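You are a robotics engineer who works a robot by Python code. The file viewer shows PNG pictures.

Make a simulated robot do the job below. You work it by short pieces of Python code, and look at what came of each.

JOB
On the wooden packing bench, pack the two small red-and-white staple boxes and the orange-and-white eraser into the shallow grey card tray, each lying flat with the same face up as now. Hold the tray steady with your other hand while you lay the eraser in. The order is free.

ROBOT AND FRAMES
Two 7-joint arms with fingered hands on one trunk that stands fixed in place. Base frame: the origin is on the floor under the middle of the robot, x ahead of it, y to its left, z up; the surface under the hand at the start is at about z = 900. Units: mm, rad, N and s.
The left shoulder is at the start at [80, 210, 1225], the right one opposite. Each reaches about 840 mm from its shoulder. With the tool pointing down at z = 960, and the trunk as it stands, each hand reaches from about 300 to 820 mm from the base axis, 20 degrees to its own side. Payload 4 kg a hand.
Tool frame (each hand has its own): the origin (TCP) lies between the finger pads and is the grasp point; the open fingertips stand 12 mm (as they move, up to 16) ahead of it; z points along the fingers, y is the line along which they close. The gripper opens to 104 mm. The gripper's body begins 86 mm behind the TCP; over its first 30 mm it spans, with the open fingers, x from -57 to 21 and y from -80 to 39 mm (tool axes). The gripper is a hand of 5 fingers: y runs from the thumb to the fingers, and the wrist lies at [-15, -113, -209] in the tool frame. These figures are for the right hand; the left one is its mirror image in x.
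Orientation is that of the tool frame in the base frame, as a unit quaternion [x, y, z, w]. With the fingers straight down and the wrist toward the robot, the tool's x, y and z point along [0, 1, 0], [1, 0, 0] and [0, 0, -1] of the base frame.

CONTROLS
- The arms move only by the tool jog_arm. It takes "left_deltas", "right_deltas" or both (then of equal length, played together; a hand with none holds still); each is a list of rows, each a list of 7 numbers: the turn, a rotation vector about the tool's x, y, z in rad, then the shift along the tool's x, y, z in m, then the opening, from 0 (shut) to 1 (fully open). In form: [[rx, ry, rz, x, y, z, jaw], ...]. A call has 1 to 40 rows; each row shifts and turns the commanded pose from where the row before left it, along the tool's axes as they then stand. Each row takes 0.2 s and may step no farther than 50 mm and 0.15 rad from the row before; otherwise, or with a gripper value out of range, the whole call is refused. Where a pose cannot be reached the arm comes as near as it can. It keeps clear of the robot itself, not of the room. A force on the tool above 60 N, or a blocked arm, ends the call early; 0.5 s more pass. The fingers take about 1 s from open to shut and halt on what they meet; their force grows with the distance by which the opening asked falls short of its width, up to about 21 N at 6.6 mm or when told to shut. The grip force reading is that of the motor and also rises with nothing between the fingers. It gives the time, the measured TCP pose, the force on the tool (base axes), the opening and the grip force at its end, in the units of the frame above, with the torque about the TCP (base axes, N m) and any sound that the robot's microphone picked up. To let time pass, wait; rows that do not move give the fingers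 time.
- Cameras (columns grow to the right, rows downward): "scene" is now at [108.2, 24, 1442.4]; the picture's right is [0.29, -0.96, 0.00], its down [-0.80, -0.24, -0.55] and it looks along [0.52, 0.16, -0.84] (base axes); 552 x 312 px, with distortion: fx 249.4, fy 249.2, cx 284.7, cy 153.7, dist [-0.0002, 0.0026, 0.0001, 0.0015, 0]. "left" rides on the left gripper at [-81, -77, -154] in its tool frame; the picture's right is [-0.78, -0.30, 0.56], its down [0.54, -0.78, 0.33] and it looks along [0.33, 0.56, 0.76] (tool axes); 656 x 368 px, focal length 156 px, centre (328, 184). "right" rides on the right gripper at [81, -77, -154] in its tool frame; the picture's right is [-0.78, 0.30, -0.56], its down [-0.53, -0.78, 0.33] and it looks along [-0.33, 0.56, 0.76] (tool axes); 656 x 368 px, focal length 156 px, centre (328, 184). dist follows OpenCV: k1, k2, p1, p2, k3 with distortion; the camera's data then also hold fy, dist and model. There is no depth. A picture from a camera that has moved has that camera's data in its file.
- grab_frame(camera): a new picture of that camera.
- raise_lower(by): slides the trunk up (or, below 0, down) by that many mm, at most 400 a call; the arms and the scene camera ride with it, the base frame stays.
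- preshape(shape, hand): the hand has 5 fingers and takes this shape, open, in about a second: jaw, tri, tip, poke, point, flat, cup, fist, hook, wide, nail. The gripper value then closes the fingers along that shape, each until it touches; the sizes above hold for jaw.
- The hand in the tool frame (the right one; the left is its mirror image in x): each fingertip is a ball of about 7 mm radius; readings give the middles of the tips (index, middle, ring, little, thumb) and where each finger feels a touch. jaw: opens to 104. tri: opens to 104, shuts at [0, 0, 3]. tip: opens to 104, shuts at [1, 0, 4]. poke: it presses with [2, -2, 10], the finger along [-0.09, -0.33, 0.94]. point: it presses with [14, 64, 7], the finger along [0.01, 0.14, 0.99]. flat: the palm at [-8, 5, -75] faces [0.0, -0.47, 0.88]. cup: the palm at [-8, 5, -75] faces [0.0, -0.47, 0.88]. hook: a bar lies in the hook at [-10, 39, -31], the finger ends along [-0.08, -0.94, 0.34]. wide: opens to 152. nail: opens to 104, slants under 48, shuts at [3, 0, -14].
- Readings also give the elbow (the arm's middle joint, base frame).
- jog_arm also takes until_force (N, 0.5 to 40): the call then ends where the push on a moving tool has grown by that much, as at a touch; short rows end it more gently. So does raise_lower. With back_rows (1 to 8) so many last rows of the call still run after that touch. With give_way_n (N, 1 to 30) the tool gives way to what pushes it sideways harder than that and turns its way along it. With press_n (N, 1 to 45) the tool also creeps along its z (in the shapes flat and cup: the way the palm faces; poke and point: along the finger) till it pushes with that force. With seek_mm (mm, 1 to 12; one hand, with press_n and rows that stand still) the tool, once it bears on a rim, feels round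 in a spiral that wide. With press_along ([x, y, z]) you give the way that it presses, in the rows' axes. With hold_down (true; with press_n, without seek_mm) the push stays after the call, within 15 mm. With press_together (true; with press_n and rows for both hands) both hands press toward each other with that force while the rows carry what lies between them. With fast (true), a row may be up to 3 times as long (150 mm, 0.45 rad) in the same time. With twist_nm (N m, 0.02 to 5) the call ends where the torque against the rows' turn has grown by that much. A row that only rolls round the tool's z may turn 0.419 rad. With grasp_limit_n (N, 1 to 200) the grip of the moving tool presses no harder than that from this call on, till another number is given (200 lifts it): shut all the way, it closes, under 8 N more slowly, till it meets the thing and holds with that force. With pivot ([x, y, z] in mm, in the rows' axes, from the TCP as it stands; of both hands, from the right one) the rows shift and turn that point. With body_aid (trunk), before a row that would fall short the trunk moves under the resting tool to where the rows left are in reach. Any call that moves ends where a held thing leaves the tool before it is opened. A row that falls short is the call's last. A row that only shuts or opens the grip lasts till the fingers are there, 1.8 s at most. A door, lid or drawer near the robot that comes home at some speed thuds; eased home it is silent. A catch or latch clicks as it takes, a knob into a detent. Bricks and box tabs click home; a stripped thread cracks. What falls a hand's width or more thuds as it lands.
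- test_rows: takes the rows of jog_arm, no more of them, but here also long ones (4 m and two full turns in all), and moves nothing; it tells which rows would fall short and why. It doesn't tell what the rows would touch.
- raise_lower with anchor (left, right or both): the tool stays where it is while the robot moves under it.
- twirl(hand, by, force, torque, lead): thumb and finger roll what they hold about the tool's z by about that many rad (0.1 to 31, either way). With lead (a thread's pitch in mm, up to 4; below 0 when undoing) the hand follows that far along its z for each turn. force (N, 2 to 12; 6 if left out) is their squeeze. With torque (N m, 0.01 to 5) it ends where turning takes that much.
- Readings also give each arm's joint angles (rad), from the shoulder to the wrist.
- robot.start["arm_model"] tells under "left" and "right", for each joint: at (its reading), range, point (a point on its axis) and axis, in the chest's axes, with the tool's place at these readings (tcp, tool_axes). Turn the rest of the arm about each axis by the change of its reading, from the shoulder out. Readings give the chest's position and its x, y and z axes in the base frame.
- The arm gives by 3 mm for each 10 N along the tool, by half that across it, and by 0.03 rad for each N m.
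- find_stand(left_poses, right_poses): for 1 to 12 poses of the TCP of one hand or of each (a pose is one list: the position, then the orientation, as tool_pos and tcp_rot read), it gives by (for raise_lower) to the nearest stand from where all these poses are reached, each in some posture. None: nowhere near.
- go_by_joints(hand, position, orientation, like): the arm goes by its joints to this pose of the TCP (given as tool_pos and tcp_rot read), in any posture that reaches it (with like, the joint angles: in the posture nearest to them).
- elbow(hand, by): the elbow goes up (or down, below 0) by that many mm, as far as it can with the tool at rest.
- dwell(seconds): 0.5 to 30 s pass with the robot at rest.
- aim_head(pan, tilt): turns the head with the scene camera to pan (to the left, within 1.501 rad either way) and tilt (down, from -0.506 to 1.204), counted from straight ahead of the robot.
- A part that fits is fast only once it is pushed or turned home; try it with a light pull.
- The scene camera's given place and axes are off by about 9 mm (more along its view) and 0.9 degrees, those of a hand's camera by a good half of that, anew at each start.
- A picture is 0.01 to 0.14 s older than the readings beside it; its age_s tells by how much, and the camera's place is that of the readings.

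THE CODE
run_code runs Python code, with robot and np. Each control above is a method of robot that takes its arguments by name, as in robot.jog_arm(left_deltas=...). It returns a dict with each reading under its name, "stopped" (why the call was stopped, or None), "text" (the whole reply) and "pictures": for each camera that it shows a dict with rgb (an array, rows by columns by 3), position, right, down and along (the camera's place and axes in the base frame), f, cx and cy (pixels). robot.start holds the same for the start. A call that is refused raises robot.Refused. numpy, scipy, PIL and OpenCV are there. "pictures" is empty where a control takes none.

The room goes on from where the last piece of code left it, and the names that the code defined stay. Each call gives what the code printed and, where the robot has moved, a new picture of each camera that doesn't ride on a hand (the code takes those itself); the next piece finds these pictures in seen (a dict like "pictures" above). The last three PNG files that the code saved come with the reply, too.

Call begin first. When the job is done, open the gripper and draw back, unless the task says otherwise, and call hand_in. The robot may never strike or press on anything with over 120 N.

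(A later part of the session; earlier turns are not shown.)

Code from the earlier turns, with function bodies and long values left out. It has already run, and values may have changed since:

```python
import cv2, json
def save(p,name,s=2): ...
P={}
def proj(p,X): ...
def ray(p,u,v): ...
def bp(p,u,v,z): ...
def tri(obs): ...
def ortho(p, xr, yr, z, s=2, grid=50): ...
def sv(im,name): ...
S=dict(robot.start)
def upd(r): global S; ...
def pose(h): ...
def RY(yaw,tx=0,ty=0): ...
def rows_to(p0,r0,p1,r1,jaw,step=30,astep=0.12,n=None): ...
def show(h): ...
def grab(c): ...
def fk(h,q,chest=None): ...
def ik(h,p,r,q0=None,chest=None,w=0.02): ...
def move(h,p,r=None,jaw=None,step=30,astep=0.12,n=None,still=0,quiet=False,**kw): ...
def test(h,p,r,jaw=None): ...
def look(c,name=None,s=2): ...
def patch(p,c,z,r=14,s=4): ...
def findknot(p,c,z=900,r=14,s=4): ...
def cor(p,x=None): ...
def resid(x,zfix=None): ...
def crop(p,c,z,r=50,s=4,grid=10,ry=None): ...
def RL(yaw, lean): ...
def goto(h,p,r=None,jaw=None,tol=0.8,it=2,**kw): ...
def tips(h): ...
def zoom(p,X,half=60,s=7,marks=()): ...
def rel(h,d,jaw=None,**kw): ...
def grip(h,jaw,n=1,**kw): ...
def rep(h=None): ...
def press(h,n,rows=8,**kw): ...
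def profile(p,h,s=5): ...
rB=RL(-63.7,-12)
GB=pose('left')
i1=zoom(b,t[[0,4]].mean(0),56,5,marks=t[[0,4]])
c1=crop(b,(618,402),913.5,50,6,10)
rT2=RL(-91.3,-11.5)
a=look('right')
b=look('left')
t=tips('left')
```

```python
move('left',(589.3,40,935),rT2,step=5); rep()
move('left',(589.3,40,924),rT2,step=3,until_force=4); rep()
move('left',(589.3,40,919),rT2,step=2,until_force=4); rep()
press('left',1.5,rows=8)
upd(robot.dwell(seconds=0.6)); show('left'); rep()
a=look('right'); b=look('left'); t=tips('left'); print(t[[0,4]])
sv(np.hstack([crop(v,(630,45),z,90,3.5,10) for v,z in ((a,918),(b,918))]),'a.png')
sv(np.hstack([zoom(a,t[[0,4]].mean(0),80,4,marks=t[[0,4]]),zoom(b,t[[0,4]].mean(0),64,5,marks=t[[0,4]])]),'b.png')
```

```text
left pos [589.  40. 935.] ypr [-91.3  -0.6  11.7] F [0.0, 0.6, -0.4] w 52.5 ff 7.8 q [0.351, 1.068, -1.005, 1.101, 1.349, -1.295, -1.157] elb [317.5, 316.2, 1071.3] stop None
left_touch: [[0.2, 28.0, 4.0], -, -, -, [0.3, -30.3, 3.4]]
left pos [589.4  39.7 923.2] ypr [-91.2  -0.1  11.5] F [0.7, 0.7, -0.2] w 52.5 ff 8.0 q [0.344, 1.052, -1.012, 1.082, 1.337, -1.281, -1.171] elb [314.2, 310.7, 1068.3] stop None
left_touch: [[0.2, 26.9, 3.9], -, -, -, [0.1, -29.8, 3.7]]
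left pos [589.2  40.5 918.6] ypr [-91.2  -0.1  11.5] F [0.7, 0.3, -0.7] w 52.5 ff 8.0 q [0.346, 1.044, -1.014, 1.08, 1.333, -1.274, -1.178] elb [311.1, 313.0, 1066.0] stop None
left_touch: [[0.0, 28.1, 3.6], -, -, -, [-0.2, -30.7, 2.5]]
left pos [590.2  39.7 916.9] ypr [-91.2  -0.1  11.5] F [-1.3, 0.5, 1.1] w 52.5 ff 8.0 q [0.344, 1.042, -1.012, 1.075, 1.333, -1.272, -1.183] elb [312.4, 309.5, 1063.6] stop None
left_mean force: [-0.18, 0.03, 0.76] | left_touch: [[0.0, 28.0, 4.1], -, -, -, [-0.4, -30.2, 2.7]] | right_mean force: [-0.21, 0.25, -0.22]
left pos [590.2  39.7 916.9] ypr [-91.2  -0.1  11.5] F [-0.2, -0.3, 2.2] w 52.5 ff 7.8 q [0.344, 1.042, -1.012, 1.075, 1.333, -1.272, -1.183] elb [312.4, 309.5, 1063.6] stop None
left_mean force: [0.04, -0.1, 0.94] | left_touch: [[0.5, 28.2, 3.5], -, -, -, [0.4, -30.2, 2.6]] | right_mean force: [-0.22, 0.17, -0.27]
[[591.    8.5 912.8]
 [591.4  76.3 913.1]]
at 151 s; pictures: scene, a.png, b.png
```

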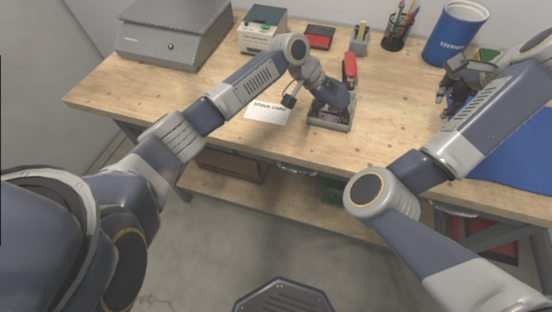

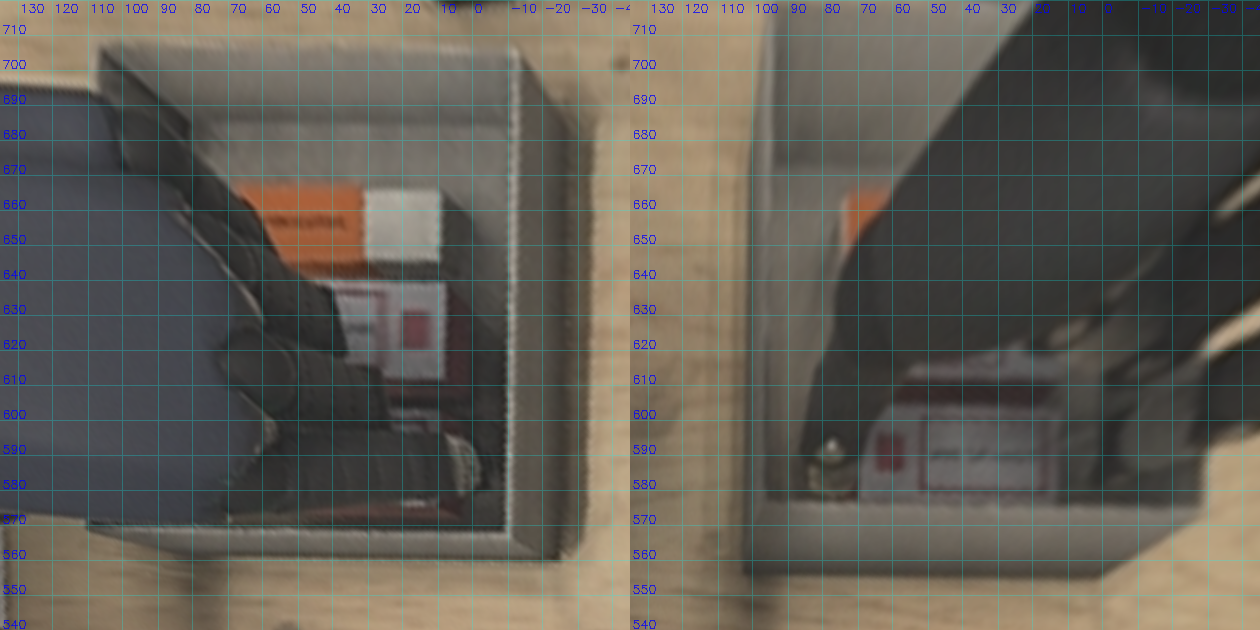

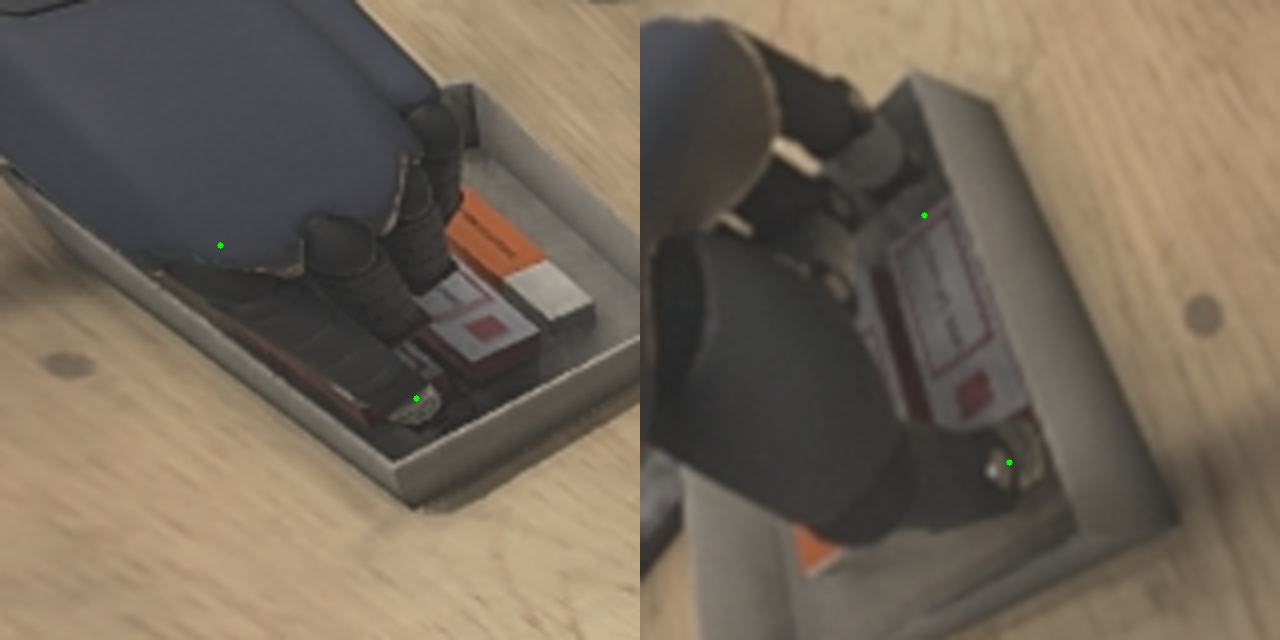

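```python
grip('left',0.6,n=4); rep()
rel('left',(0,0.5,12),step=3); rep()
rel('left',(0,0,50),step=10); rep()
move('left',(570,220,1040),RY(-50),step=25)
grip('left',1.0,n=2); grip('right',1.0,n=2)
upd(robot.dwell(seconds=2))
a=look('right','right.png'); b=look('left')
sv(np.hstack([crop(v,(630,45),z,90,3.5,10) for v,z in ((a,917),(b,917))]),'a.png')
sv(np.hstack([zoom(a,(630,42,915),80,4),zoom(b,(630,42,915),64,5)]),'b.png')
```

```text
left pos [589.1  40.  916. ] ypr [-91.2  -0.2  11.5] F [0.2, -0.2, 0.7] w 63.5 ff 0.1 q [0.346, 1.04, -1.012, 1.077, 1.333, -1.272, -1.185] elb [312.9, 312.4, 1063.1] stop None
left_fingertips: [[0.2, 38.3, 4.2], [8.3, -3.4, -58.9], [24.5, -4.1, -64.6], [36.6, -5.3, -69.8], [-0.3, -40.1, 2.3]]
left_touch: [[-3.3, 40.4, 11.6], -, -, -, -]
left_mean force: [-0.17, 0.22, 0.69] | left_touch: [[-3.3, 40.4, 11.6], -, -, -, -] | right_mean force: [0.23, 0.04, 0.01]
left pos [588.4  42.3 927.7] ypr [-91.2  -0.1  11.5] F [-0.3, 0.0, 0.1] w 63.3 ff 0.0 q [0.349, 1.058, -1.004, 1.091, 1.337, -1.293, -1.168] elb [314.3, 314.1, 1067.2] stop None

left pos [588.5  41.4 979.2] ypr [-91.2  -0.1  11.5] F [0.5, -0.9, 0.0] w 63.3 ff 0.1 q [0.344, 1.136, -0.958, 1.134, 1.356, -1.379, -1.091] elb [323.4, 316.0, 1087.9] stop None

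left pos [ 572.4  220.5 1039. ] ypr [-50.5   0.3  -0. ] F [0.2, 0.2, -0.7] w 63.3 ff 0.1 q [0.744, 1.157, -0.869, 1.363, 1.272, -1.532, -0.508] elb [267.4, 405.0, 1092.5] stop None
left pos [ 572.6  220.6 1039.2] ypr [-50.5   0.3  -0. ] F [-1.0, -0.2, -0.1] w 97.9 ff 0.1 q [0.744, 1.157, -0.869, 1.361, 1.272, -1.532, -0.508] elb [267.4, 405.0, 1092.5] stop None
left_fingertips: [[0.0, 57.8, 1.8], [8.6, -4.0, -47.6], [25.0, -7.5, -54.7], [37.2, -9.2, -62.8], [0.3, -60.0, 0.7]]
right pos [ 596.9 -200.3 1025.1] ypr [10.3  0.1 -0.2] F [1.6, -0.2, -0.2] w 98.1 ff 0.1 q [-0.492, 1.056, 0.871, 1.525, -0.454, -1.653, -0.668] elb [298.7, -76.3, 1064.9] stop None
right_fingertips: [[0.3, 57.6, 2.3], [-8.3, -4.1, -47.1], [-25.2, -7.9, -56.5], [-36.0, -8.1, -61.6], [-0.5, -58.9, 1.9]]
at 175 s; pictures: scene, right.png, a.png, b.png
```

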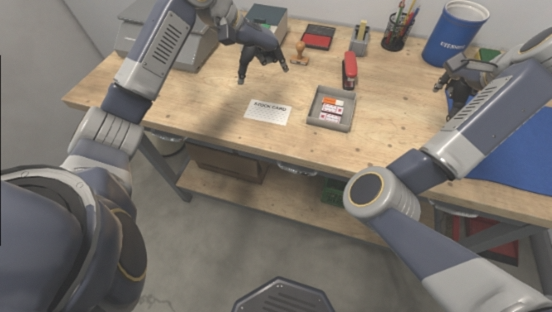

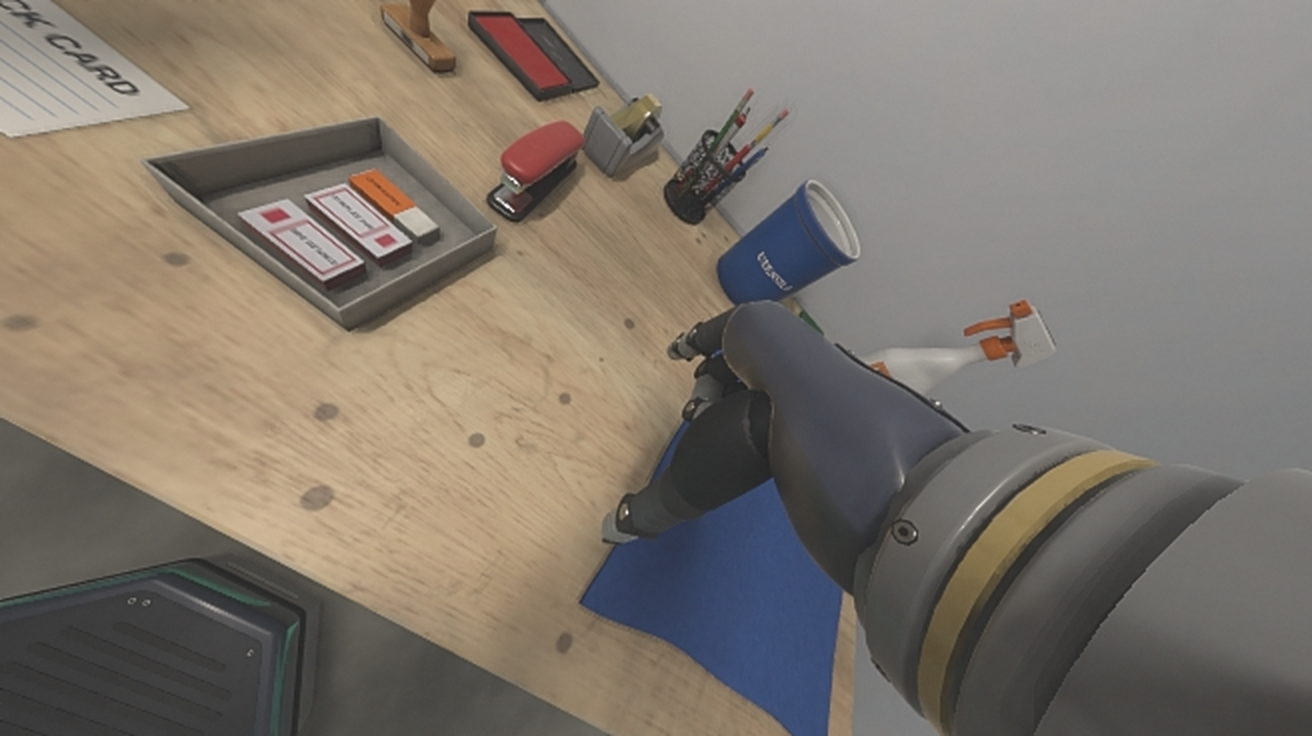

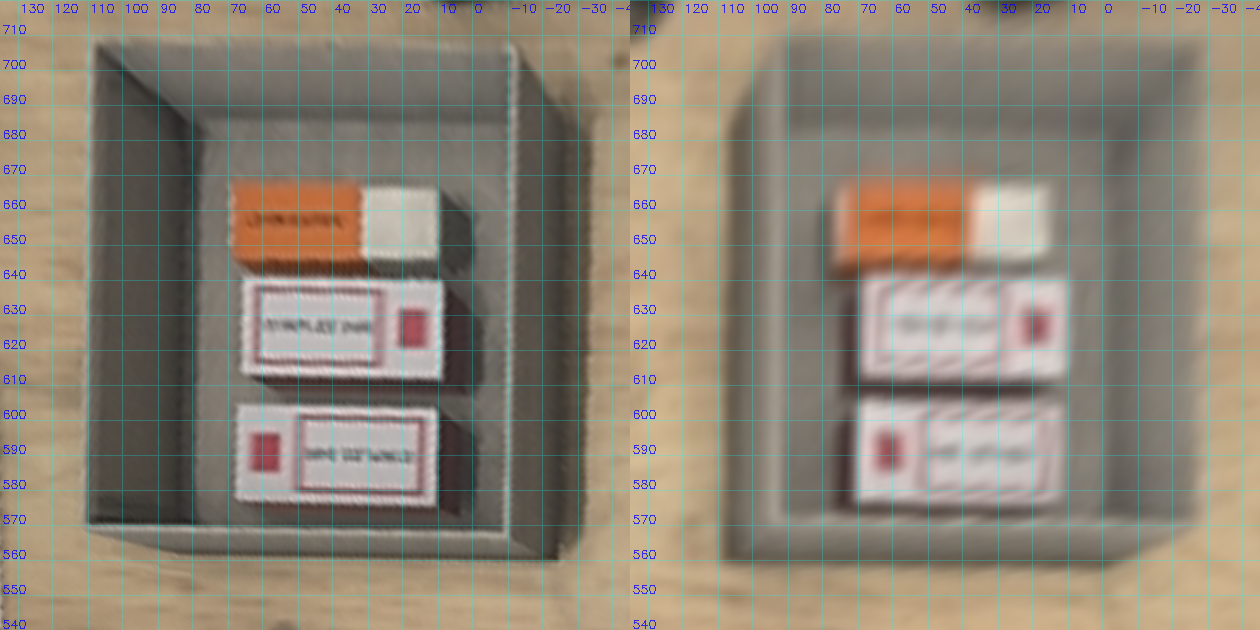

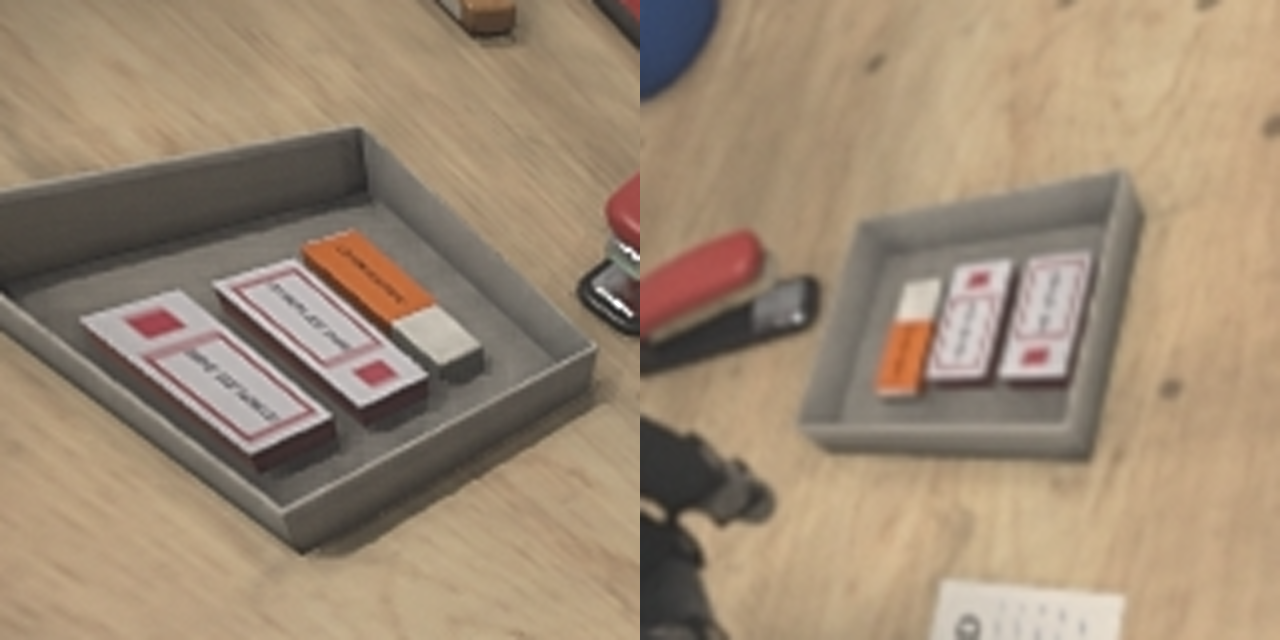

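```python
move('left',(540,280,1110),RY(-20),step=25)
move('right',(560,-260,1100),RY(10),step=25)
upd(robot.dwell(seconds=1))
s1=look('scene')
def big(p): return cv2.resize(np.asarray(p['rgb']).astype(np.uint8)[0:190,100:552],None,fx=3,fy=3,interpolation=cv2.INTER_CUBIC)
sv(np.vstack([big(P['scene']),big(s1)]),'a.png')
```

```text
left pos [ 537.5  278.9 1109.8] ypr [-20.   -0.4   0.1] F [0.4, 1.1, 0.3] w 97.9 ff 0.0 q [0.902, 1.237, -0.806, 1.628, 1.114, -1.655, 0.061] elb [243.3, 438.3, 1113.8] stop None
right pos [ 557.8 -264.5 1100.7] ypr [10.3  0.1 -0.1] F [0.1, -0.4, 0.4] w 98.1 ff 0.1 q [-0.318, 1.21, 0.798, 1.609, -0.492, -1.923, -0.812] elb [338.8, -109.2, 1103.0] stop None
at 183 s; pictures: scene, a.png
```

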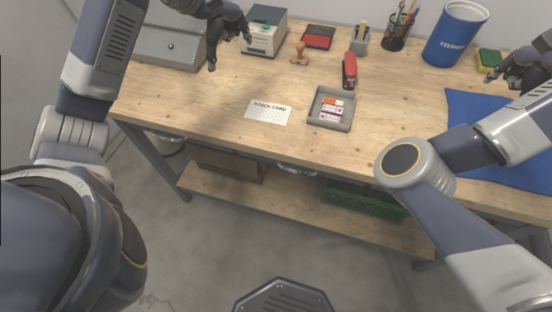

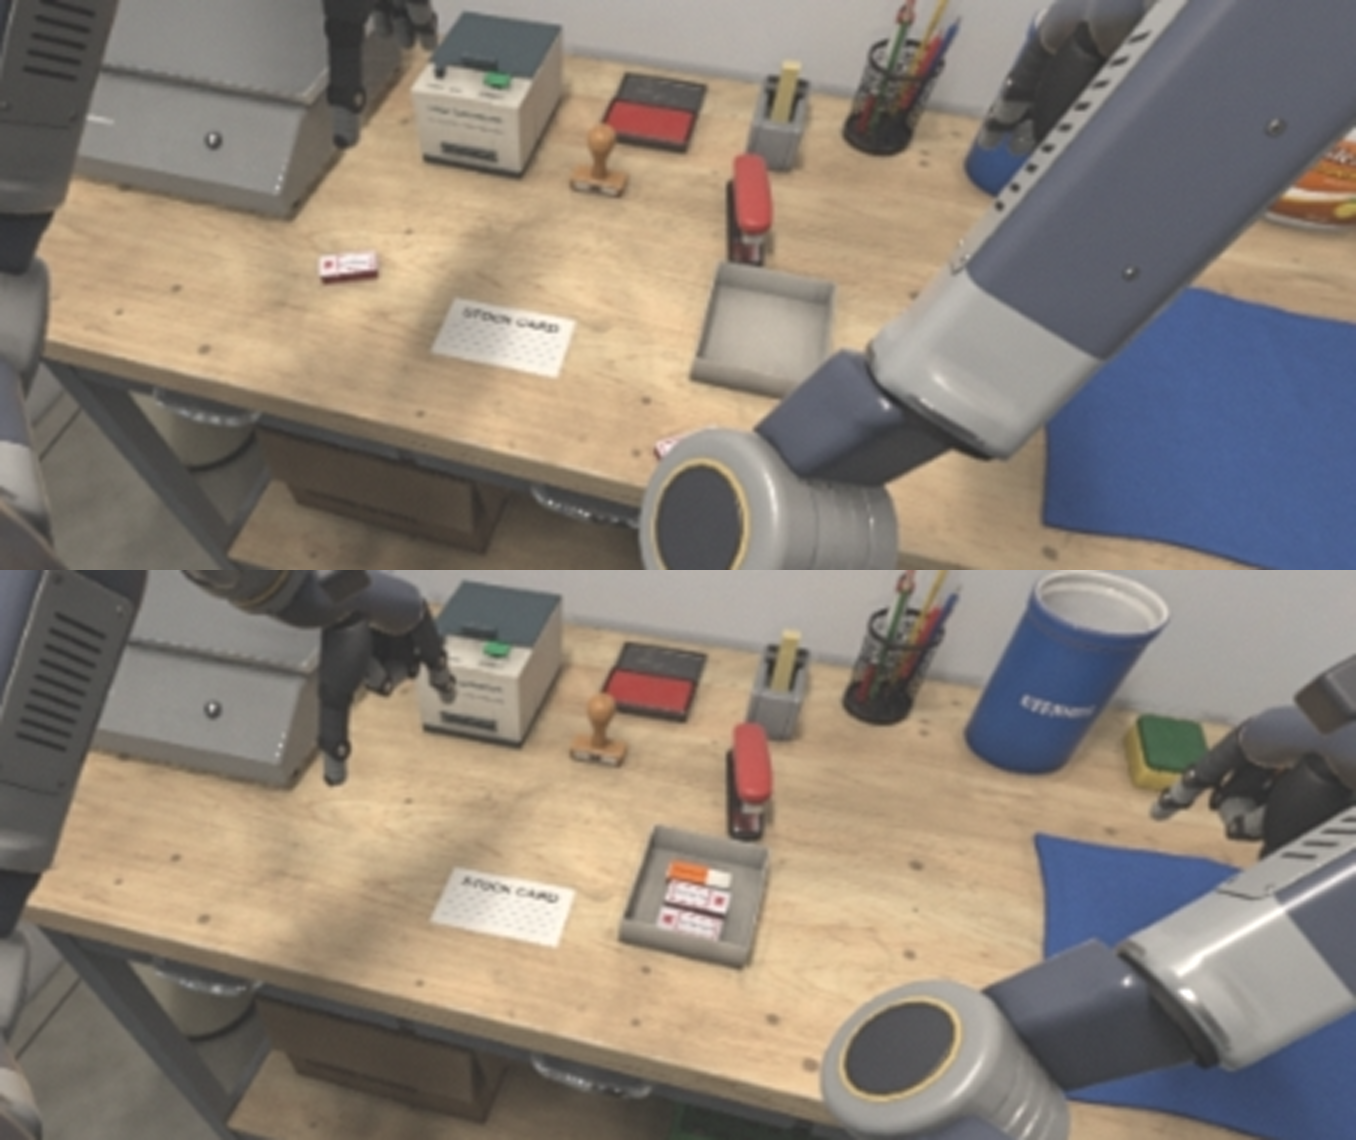

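Request:
hand_in()

```text
Handed in.
```

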